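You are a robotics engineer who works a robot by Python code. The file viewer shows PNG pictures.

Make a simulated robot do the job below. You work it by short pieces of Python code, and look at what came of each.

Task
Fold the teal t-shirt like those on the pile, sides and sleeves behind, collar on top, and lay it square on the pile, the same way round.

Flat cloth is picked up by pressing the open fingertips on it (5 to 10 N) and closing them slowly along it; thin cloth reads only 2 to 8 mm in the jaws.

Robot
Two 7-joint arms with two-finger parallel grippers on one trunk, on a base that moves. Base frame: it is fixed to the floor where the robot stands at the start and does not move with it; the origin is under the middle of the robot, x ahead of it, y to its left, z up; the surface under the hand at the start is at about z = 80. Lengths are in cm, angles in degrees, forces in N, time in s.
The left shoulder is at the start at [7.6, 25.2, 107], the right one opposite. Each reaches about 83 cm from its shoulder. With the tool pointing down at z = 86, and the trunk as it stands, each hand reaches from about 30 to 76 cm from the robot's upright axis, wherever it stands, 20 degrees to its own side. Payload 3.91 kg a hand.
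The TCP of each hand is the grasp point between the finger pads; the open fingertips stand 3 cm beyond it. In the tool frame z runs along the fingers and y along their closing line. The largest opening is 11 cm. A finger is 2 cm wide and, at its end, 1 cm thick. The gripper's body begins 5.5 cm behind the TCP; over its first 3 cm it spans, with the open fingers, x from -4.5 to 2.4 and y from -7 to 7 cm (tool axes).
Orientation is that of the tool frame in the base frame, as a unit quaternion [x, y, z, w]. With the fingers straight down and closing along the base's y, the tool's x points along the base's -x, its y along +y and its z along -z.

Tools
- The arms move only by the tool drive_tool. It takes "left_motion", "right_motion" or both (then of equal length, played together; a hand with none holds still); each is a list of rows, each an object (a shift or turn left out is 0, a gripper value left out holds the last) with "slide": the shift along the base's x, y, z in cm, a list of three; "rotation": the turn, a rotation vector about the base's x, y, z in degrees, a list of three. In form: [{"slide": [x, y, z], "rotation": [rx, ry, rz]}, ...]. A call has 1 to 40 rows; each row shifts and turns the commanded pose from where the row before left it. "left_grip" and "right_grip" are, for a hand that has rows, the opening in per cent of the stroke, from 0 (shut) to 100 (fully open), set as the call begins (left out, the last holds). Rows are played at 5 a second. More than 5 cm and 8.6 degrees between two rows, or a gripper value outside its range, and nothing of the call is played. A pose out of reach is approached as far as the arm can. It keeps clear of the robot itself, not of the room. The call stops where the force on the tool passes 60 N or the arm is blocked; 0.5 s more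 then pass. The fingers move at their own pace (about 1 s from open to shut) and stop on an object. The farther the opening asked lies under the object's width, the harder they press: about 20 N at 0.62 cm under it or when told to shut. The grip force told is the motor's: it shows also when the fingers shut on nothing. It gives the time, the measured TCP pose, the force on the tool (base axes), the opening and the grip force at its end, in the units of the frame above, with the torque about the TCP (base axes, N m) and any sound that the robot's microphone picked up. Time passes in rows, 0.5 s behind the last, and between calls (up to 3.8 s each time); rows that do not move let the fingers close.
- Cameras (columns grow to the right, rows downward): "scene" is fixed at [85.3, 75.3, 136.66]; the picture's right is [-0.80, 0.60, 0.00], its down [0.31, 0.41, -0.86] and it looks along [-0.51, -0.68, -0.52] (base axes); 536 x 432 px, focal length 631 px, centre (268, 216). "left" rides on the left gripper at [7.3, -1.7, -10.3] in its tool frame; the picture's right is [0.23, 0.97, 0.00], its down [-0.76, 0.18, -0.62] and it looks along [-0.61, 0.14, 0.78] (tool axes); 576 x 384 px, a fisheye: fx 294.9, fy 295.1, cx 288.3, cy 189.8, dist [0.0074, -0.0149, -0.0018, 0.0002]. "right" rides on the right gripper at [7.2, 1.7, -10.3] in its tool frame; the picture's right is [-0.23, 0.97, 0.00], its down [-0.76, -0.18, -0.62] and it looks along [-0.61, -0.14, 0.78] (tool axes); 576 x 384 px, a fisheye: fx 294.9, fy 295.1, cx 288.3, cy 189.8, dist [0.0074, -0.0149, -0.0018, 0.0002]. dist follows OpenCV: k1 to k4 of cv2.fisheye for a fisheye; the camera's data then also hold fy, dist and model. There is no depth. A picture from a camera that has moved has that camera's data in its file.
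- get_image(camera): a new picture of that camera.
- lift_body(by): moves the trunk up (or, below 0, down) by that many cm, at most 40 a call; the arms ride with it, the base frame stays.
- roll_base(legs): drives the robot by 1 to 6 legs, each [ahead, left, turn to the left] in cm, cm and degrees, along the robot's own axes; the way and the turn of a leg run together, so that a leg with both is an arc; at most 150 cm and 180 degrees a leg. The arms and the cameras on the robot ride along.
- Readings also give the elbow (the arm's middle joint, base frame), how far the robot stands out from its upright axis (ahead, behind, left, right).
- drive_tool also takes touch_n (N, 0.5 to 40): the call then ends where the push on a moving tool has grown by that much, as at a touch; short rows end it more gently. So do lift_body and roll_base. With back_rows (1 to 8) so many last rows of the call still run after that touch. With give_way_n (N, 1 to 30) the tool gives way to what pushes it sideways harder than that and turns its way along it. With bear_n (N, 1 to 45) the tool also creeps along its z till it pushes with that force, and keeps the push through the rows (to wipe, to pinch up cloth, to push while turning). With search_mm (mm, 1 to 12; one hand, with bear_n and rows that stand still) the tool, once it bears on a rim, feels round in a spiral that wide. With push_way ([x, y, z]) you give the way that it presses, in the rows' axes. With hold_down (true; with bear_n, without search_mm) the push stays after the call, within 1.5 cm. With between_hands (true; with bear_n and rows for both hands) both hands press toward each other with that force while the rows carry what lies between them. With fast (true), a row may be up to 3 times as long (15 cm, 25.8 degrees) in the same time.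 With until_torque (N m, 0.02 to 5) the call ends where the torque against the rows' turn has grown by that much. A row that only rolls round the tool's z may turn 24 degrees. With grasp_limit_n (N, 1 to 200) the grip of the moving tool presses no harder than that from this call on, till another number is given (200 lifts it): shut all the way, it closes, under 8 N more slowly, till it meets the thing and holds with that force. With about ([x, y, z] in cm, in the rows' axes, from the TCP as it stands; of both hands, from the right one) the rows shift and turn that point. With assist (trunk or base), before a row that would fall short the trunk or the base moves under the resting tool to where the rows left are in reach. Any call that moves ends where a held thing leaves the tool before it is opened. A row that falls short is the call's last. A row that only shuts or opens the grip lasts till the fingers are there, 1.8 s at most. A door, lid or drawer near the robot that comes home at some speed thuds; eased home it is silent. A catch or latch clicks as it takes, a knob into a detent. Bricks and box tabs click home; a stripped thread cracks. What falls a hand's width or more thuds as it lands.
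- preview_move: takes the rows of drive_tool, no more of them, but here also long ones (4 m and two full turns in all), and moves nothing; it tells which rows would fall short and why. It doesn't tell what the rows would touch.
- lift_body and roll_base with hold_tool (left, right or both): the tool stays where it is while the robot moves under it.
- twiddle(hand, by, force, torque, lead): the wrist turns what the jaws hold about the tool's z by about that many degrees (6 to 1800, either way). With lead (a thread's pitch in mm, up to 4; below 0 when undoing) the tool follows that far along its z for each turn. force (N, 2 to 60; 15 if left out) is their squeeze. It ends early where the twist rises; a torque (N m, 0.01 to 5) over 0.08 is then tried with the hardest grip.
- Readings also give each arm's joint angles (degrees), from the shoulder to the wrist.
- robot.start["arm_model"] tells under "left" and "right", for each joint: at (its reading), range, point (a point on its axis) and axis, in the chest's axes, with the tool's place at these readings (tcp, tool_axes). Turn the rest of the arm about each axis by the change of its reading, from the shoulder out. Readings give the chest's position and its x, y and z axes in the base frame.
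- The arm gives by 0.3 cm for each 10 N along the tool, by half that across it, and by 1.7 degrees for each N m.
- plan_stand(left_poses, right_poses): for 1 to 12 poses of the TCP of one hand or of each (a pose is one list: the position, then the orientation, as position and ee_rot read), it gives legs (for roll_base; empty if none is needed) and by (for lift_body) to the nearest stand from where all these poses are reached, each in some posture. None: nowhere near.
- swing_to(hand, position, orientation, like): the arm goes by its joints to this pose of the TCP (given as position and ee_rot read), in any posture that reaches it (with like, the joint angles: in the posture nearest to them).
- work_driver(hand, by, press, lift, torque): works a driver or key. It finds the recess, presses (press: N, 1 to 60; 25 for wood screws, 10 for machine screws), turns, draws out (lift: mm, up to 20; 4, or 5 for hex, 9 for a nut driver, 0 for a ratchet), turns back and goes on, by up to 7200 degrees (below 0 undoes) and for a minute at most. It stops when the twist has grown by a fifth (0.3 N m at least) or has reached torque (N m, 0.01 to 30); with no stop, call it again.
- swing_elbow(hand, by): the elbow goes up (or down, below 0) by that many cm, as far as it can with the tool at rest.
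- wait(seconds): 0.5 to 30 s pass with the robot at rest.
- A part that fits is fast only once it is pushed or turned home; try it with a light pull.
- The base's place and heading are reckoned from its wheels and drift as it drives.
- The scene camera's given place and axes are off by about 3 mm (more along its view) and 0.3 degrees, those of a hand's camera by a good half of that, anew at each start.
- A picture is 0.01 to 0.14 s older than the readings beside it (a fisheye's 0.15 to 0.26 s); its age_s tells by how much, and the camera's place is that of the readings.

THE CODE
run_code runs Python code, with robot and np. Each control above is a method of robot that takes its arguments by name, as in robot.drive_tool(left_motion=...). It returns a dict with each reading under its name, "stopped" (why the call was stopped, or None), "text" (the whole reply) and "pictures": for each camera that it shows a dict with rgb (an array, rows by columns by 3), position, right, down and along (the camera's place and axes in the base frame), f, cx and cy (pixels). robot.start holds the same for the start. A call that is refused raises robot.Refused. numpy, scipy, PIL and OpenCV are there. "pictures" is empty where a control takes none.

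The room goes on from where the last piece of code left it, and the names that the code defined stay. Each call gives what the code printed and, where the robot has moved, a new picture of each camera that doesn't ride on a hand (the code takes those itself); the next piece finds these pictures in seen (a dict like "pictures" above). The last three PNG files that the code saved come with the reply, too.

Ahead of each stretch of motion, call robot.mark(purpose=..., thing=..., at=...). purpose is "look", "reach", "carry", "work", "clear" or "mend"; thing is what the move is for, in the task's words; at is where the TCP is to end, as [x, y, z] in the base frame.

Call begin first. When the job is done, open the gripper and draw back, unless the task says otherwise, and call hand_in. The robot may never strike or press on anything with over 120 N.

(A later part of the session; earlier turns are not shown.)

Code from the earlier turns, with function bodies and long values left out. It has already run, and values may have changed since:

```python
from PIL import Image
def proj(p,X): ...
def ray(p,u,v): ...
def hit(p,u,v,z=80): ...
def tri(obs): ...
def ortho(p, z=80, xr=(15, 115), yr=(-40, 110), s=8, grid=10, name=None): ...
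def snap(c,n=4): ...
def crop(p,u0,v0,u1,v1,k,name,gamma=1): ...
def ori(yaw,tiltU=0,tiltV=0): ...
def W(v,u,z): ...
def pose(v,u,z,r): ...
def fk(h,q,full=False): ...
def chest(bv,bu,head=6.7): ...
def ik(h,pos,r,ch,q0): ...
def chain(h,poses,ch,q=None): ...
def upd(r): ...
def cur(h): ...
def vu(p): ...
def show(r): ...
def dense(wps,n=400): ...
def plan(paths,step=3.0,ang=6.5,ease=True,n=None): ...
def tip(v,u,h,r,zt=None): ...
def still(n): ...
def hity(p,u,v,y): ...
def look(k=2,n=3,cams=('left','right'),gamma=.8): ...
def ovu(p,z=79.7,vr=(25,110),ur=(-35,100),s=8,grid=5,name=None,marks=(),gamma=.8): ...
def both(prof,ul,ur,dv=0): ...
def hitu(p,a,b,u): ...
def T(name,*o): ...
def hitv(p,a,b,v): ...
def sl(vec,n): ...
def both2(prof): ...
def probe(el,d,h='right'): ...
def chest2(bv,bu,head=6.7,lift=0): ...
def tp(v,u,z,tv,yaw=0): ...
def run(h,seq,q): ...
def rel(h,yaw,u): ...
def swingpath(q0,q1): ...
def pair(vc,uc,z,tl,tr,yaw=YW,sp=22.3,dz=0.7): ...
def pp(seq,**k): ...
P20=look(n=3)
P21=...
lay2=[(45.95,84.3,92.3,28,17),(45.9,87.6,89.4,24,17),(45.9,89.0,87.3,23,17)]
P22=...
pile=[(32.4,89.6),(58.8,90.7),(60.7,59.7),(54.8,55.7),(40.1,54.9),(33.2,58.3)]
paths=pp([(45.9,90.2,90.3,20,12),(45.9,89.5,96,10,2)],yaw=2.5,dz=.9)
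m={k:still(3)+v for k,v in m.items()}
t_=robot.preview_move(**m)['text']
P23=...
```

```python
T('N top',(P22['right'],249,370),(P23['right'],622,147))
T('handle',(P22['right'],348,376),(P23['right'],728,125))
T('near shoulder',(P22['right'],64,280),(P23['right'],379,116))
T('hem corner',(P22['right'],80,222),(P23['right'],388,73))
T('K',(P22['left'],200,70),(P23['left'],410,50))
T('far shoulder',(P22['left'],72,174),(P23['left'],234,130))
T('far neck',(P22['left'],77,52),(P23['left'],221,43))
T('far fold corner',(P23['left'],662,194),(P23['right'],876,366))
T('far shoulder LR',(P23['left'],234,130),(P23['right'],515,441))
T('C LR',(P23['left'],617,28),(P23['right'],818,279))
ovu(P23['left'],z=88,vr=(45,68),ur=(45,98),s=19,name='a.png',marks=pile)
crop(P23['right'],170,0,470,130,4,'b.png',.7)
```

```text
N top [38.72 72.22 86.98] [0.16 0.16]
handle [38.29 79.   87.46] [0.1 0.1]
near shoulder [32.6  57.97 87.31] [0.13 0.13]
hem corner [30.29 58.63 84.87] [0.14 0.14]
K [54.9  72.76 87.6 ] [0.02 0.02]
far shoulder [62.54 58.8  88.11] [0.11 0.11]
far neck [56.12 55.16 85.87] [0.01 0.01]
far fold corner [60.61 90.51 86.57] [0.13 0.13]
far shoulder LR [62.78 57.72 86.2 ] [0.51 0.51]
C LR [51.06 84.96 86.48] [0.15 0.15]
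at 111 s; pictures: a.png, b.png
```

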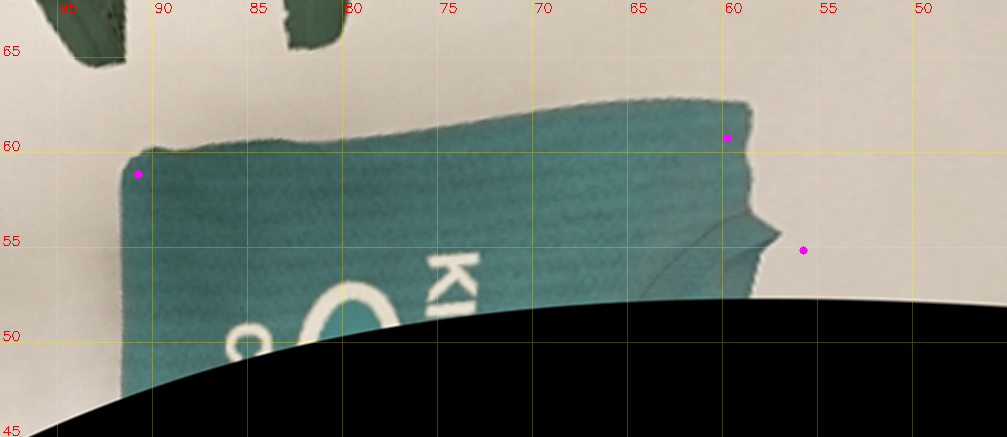

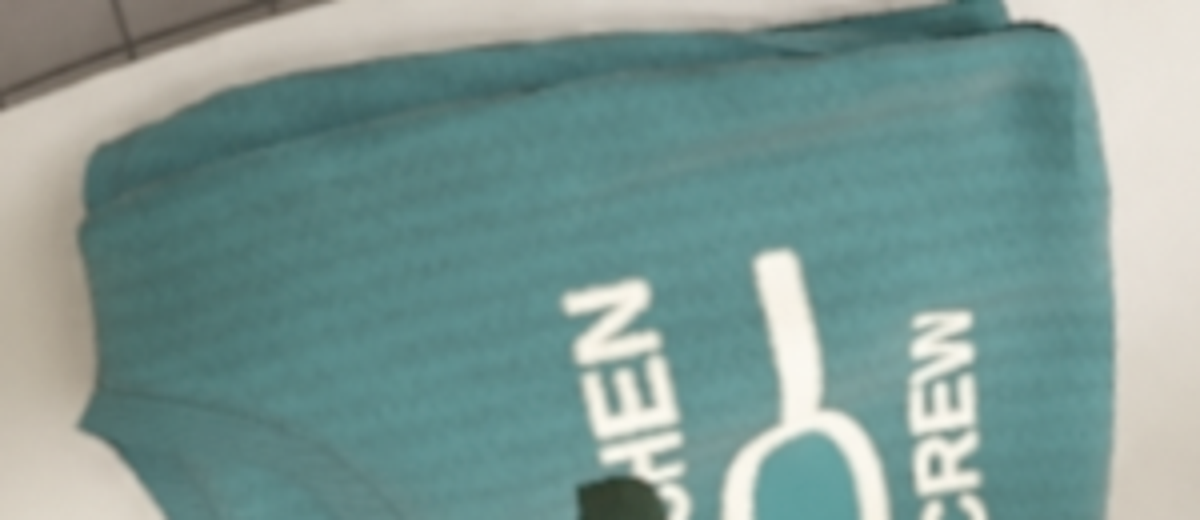

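```python
def tuck(tu=0,uc=66):
    r=ori(2,tu)
    f=lambda v,z:(W(v,uc,z)-r.apply([0,0,3.]),r)
    return [f(27.6,92),f(27.6,82.4),f(28.7,82.4),f(31.6,84.7),f(28,84.9),f(28,95)]
for tu in (0,10,20):
    m=plan({'right':[cur('right')]+tuck(tu)},step=3); print(tu,ori(2,tu).apply([0,0,1]),len(m['right_motion']),robot.preview_move(**m)['text'])
```

```text
0 [ 0.  0. -1.] 19 right hand would fall short: row 4, 5, 6, 7 (row 4: joint 4 at its end (1 is at the shoulder); short by 1.4 cm and 0.0 degrees; the last pose is in reach with the trunk moved by -45.0 cm; with assist the robot looks for a place from which the rows are in reach)
10 [-0.17 -0.02 -0.98] 18 every row is in reach
20 [-0.34 -0.04 -0.94] 18 every row is in reach
at 111 s; pictures: scene
```

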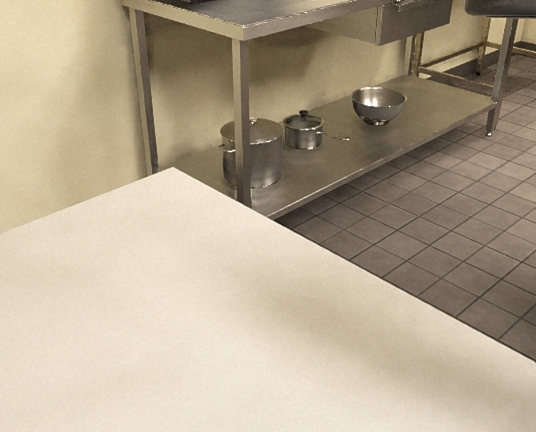

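```python
def f(v,z,tu=0,uc=66.0):
    r=ori(0,tu); return (W(v,uc,z)-r.apply([0,0,3.]),r)
down=[f(28.3,97,10),f(27.4,89,7),f(27.5,82.6,0)]
m=plan({'right':[cur('right')]+down+[f(28.7,82.5),f(31.6,84.7),f(28,84.9),f(28,96,10)]},step=3); t_=robot.preview_move(**m)['text']; print(t_)
if 'every row' in t_:
    robot.mark(purpose='mend',thing='folded teal t-shirt, tuck in the bulging near edge',at=[float(a) for a in W(31.6,66,87.7)])
    m=plan({'right':[cur('right')]+down},step=2.8)
    show(robot.drive_tool(**m,right_grip=72))
    P24=look(n=3,cams=('right',))
```

```text
every row is in reach
t 114.2 stopped: None
left vuz [ 56.01  88.52 113.  ] zaxis [ 0.02 -0.17 -0.98] F [-0.3, 0.1, -0.6] w 3.11 g 0.0 q [91.1, 26.9, -66.2, 93.8, 87.4, -100.9, 65.0]
right vuz [27.53 65.96 85.58] zaxis [-0.01  0.   -1.  ] F [0.2, -0.6, 0.0] w 7.88 g 0.0 q [70.6, 35.8, -110.3, 135.8, 46.6, -83.2, 107.3]
at 114 s; pictures: scene, right.png
```

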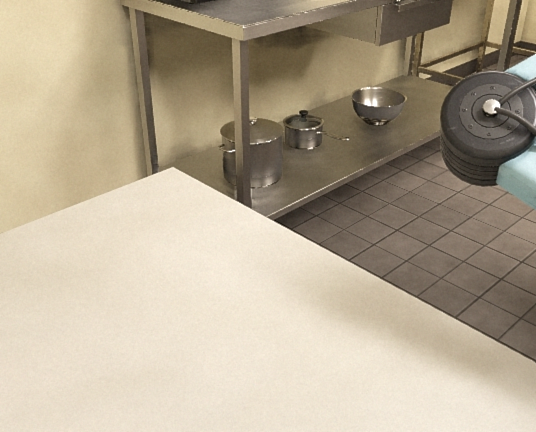

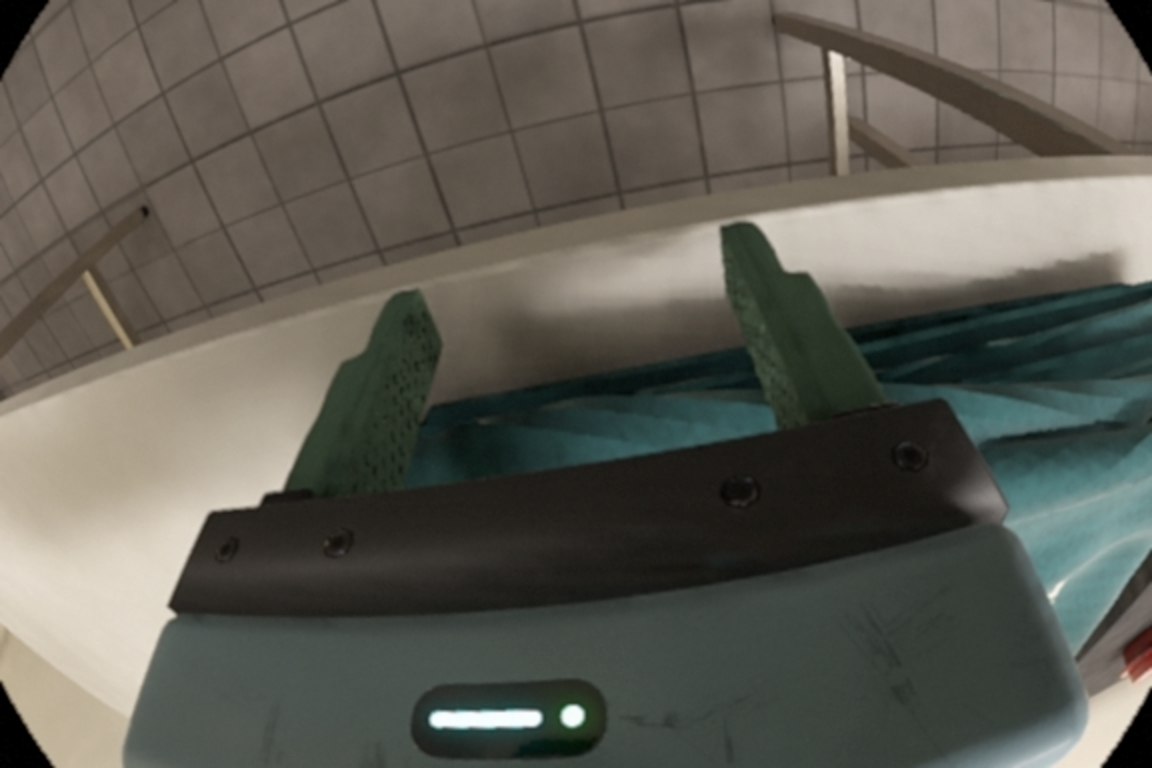

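```python
R_=P24['right']
for a,b in [(450,428),(530,408),(600,398),(700,391),(760,392),(900,388)]:
    print((a,b),[hitv(R_,a/2,b/2,v) for v in (30.0,30.7)])
print('pile base',[vu(hit(R_,a/2,b/2,80.3)) for a,b in [(440,404),(600,372),(740,348)]])
crop(R_,190,150,480,260,4,'a.png',.5)
```

```text
(450, 428) [array([30.  , 61.95, 84.52]), array([30.7 , 61.53, 83.69])]
(530, 408) [array([30.  , 64.2 , 84.27]), array([30.7 , 63.94, 83.42])]
(600, 398) [array([30.  , 66.08, 84.36]), array([30.7 , 65.96, 83.52])]
(700, 391) [array([30.  , 68.63, 84.79]), array([30.7 , 68.69, 83.97])]
(760, 392) [array([30.  , 70.07, 85.23]), array([30.7 , 70.24, 84.45])]
(900, 388) [array([30.  , 73.51, 86.06]), array([30.7 , 73.93, 85.34])]
pile base [array([32.37, 59.91, 80.3 ]), array([32.25, 65.75, 80.3 ]), array([32.32, 70.53, 80.3 ])]
at 114 s; pictures: a.png
```

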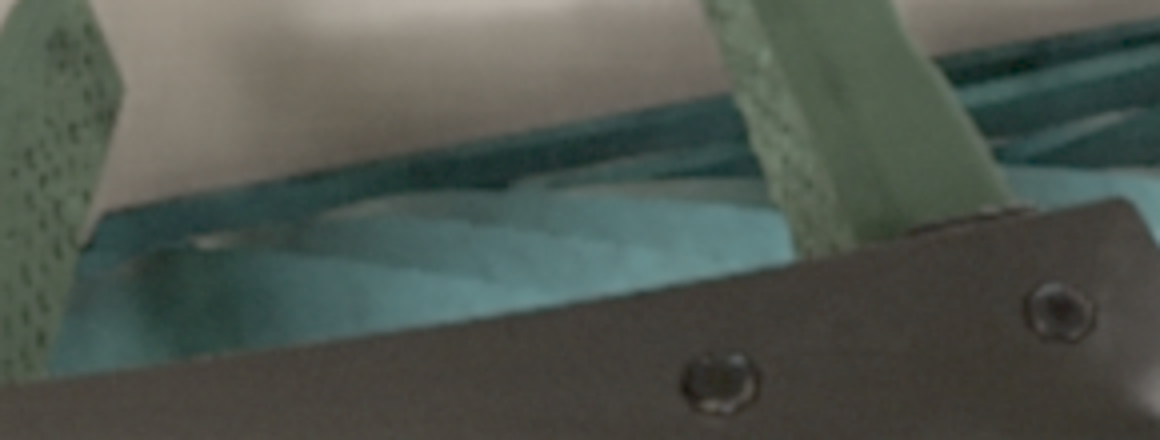

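```python
m=plan({'right':[cur('right'),f(28.9,82.7),f(31.6,84.7)]},step=.5)
r=robot.drive_tool(**m,touch_n=5); show(r)
P25=look(n=2,cams=('right',)); Image.open('right.png').save('a.png')
robot.mark(purpose='clear',thing='folded teal t-shirt on the pile',at=[float(a) for a in W(34,68,113)])
m=plan({'right':[cur('right'),f(29,84.9),f(28,88,4),f(28.8,97,10),f(34,110,0,68)]},step=2.4)
show(robot.drive_tool(**m,right_grip=100))
P26=look(n=3,cams=('right',))
ovu(P26['right'],z=86.8,vr=(25,68),ur=(45,98),s=19,name='b.png',marks=pile)
```

```text
t 117.1 stopped: None
left vuz [ 55.99  88.51 113.  ] zaxis [ 0.02 -0.17 -0.98] F [-0.2, 0.4, -0.1] w 3.11 g 0.0 q [91.0, 26.9, -66.2, 93.8, 87.4, -100.9, 64.9]
right vuz [31.56 66.04 87.7 ] zaxis [ 0. -0. -1.] F [-0.8, -0.6, 0.4] w 7.88 g 0.2 q [75.8, 36.4, -106.9, 133.2, 54.4, -82.2, 102.5]
t 120.6 stopped: None
left vuz [ 56.01  88.51 112.99] zaxis [ 0.02 -0.17 -0.98] F [0.1, 0.2, -0.2] w 3.11 g 0.1 q [91.1, 26.9, -66.2, 93.8, 87.4, -100.9, 65.0]
right vuz [ 34.    67.96 113.03] zaxis [ 0.  0. -1.] F [0.1, -0.5, -0.1] w 10.96 g 0.0 q [104.4, 33.1, -78.7, 137.5, 102.7, -96.4, 105.8]
at 121 s; pictures: scene, a.png, right.png, b.png
```

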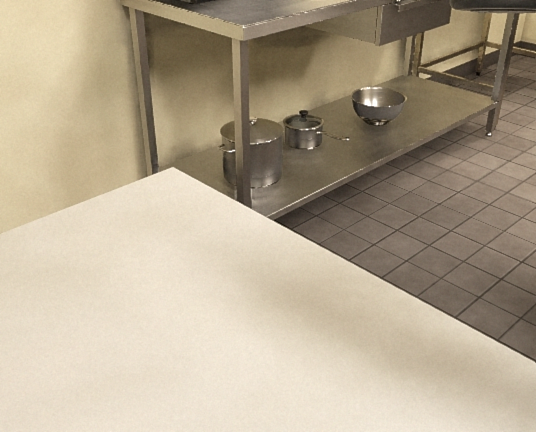

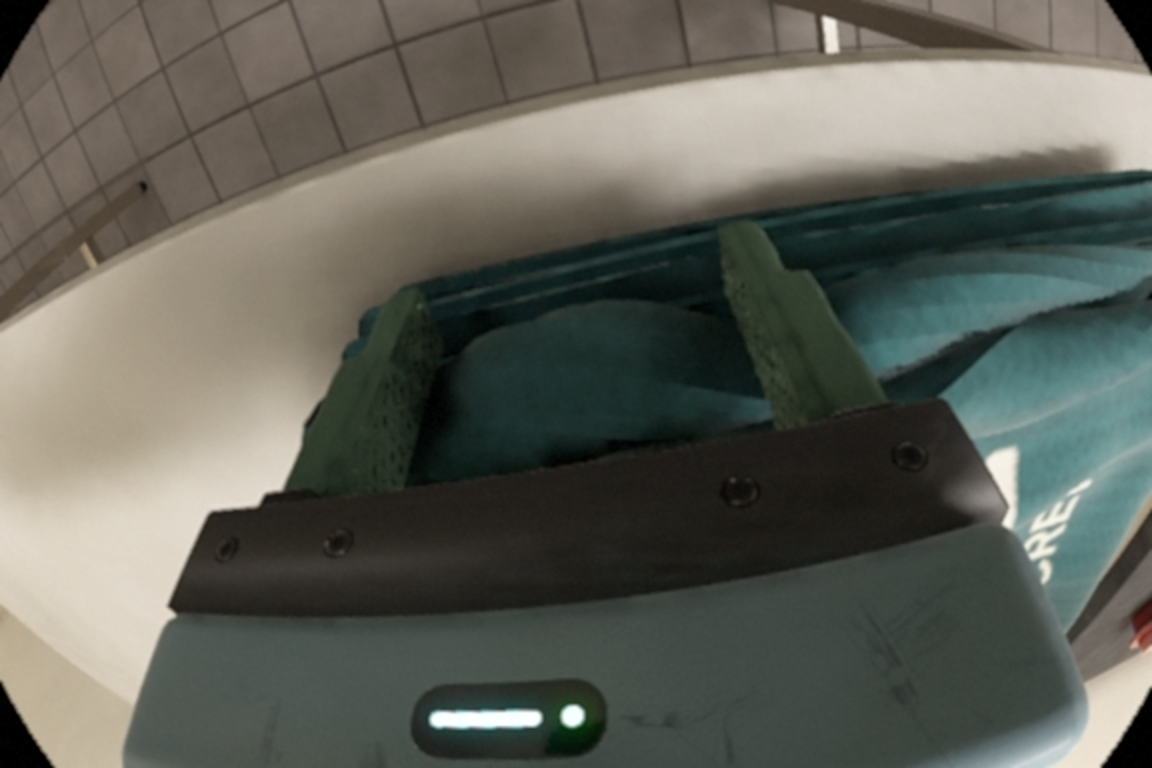

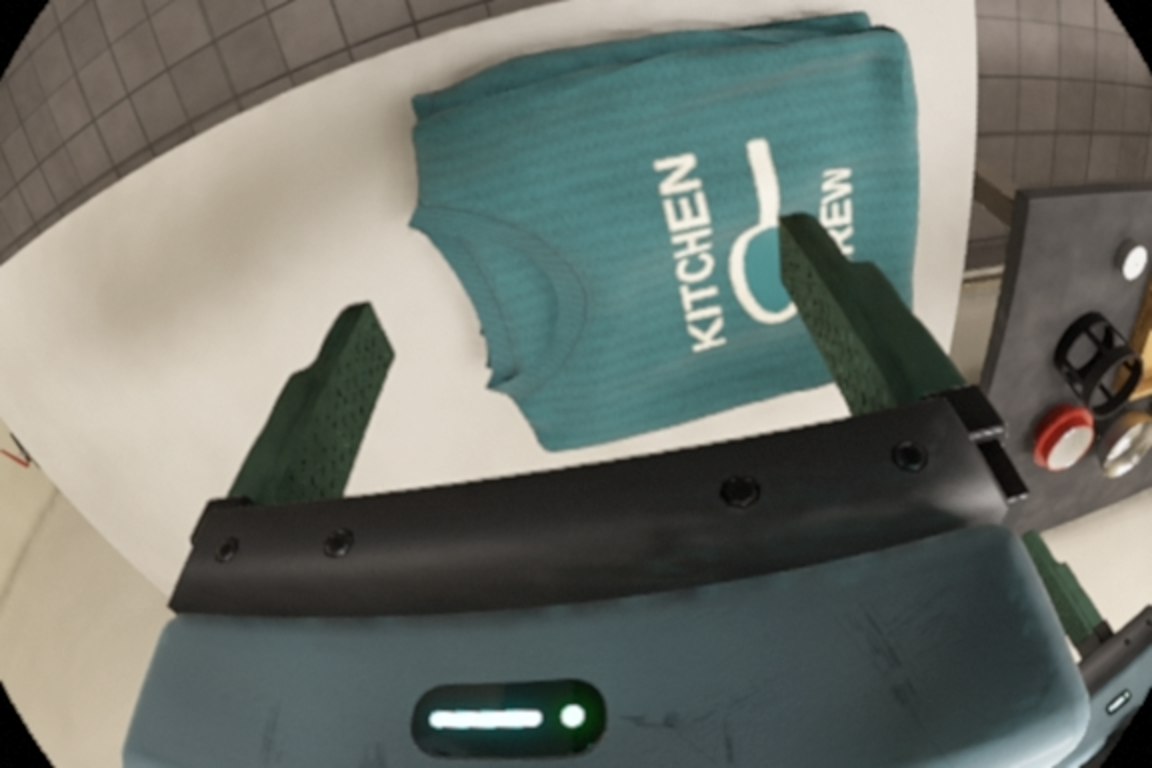

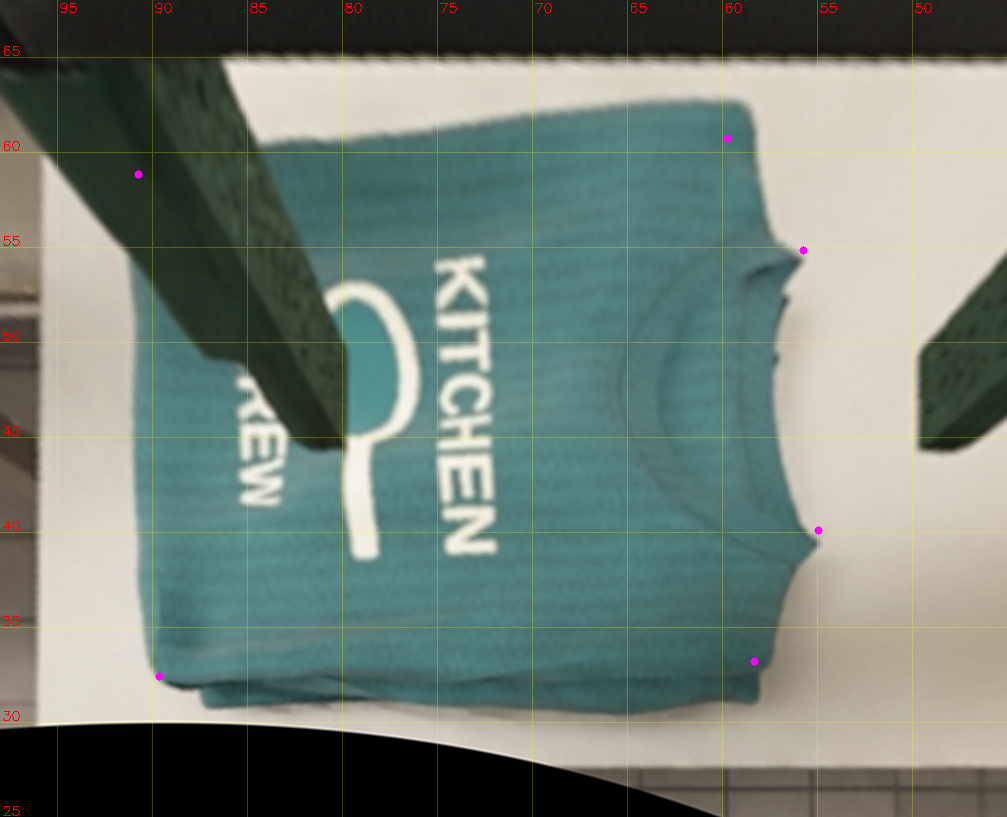

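```python
robot.mark(purpose='clear',thing='folded teal t-shirt on the pile',at=[float(a) for a in cur('left')[0]])
show(robot.drive_tool(left_motion=still(1),left_grip=100))
P27=look(n=3)
print('change in right view',np.abs(P27['right']['rgb'][:230,190:470].astype(float)-P26['right']['rgb'][:230,190:470]).mean())
```

```text
t 121.5 stopped: None
left vuz [ 56.01  88.51 112.99] zaxis [ 0.02 -0.17 -0.98] F [0.1, 0.2, -0.3] w 10.96 g 0.0 q [91.1, 26.9, -66.2, 93.8, 87.4, -100.9, 65.0]
right vuz [ 34.    67.97 113.04] zaxis [ 0.  0. -1.] F [0.0, -0.3, -0.2] w 10.96 g 0.1 q [104.4, 33.0, -78.7, 137.5, 102.7, -96.4, 105.9]
change in right view 2.7017080745341615
at 122 s; pictures: scene, left.png, right.png
```

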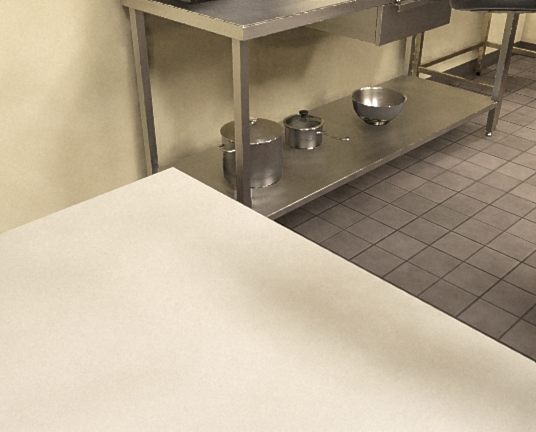

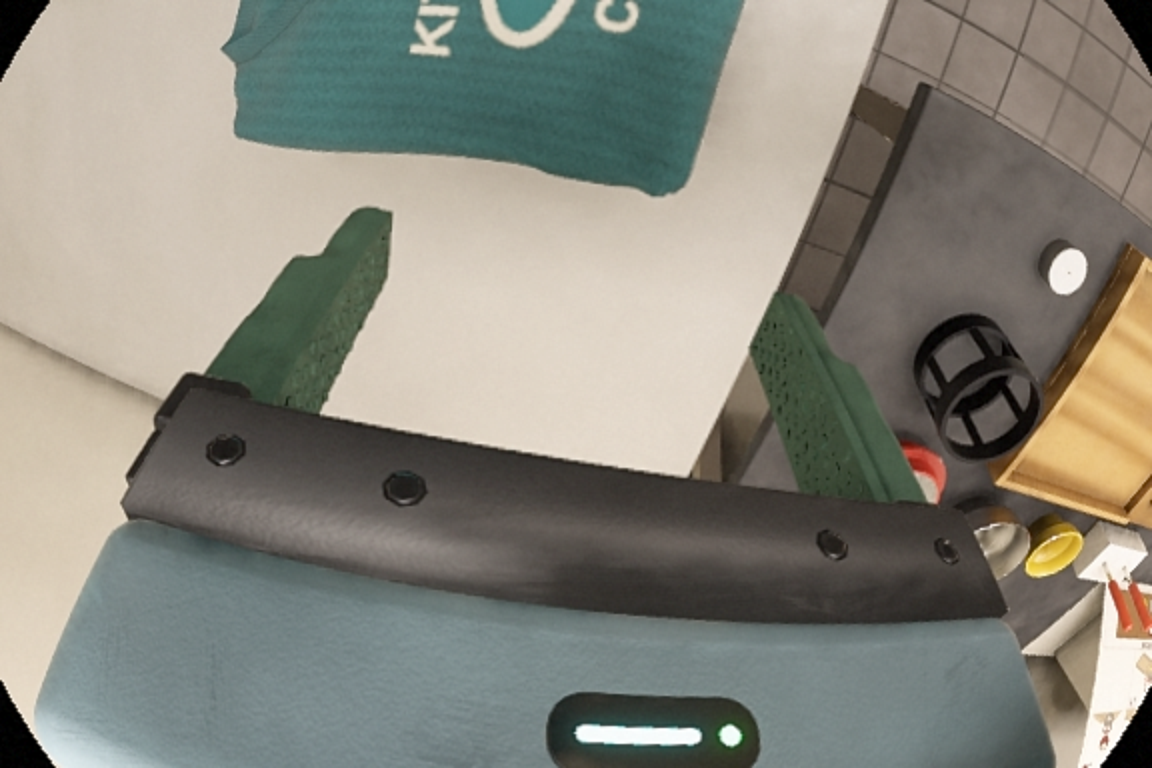

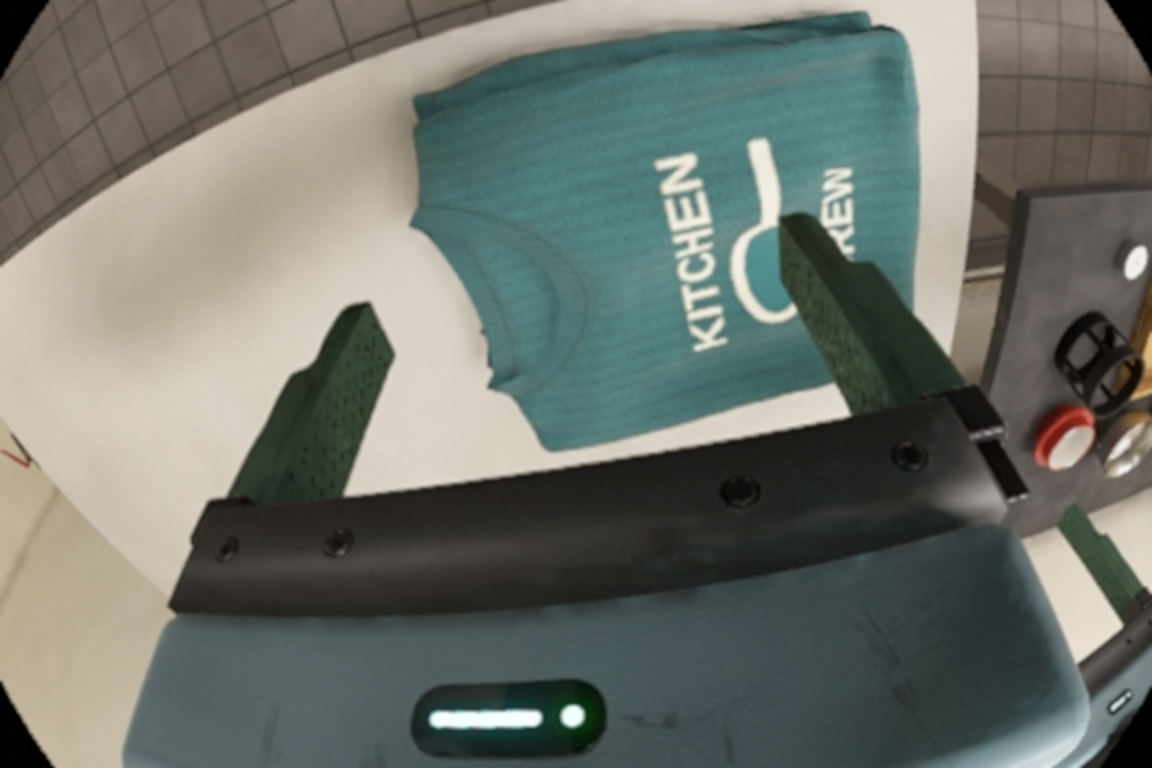

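Request:
hand_in()

```text
Handed in.
```

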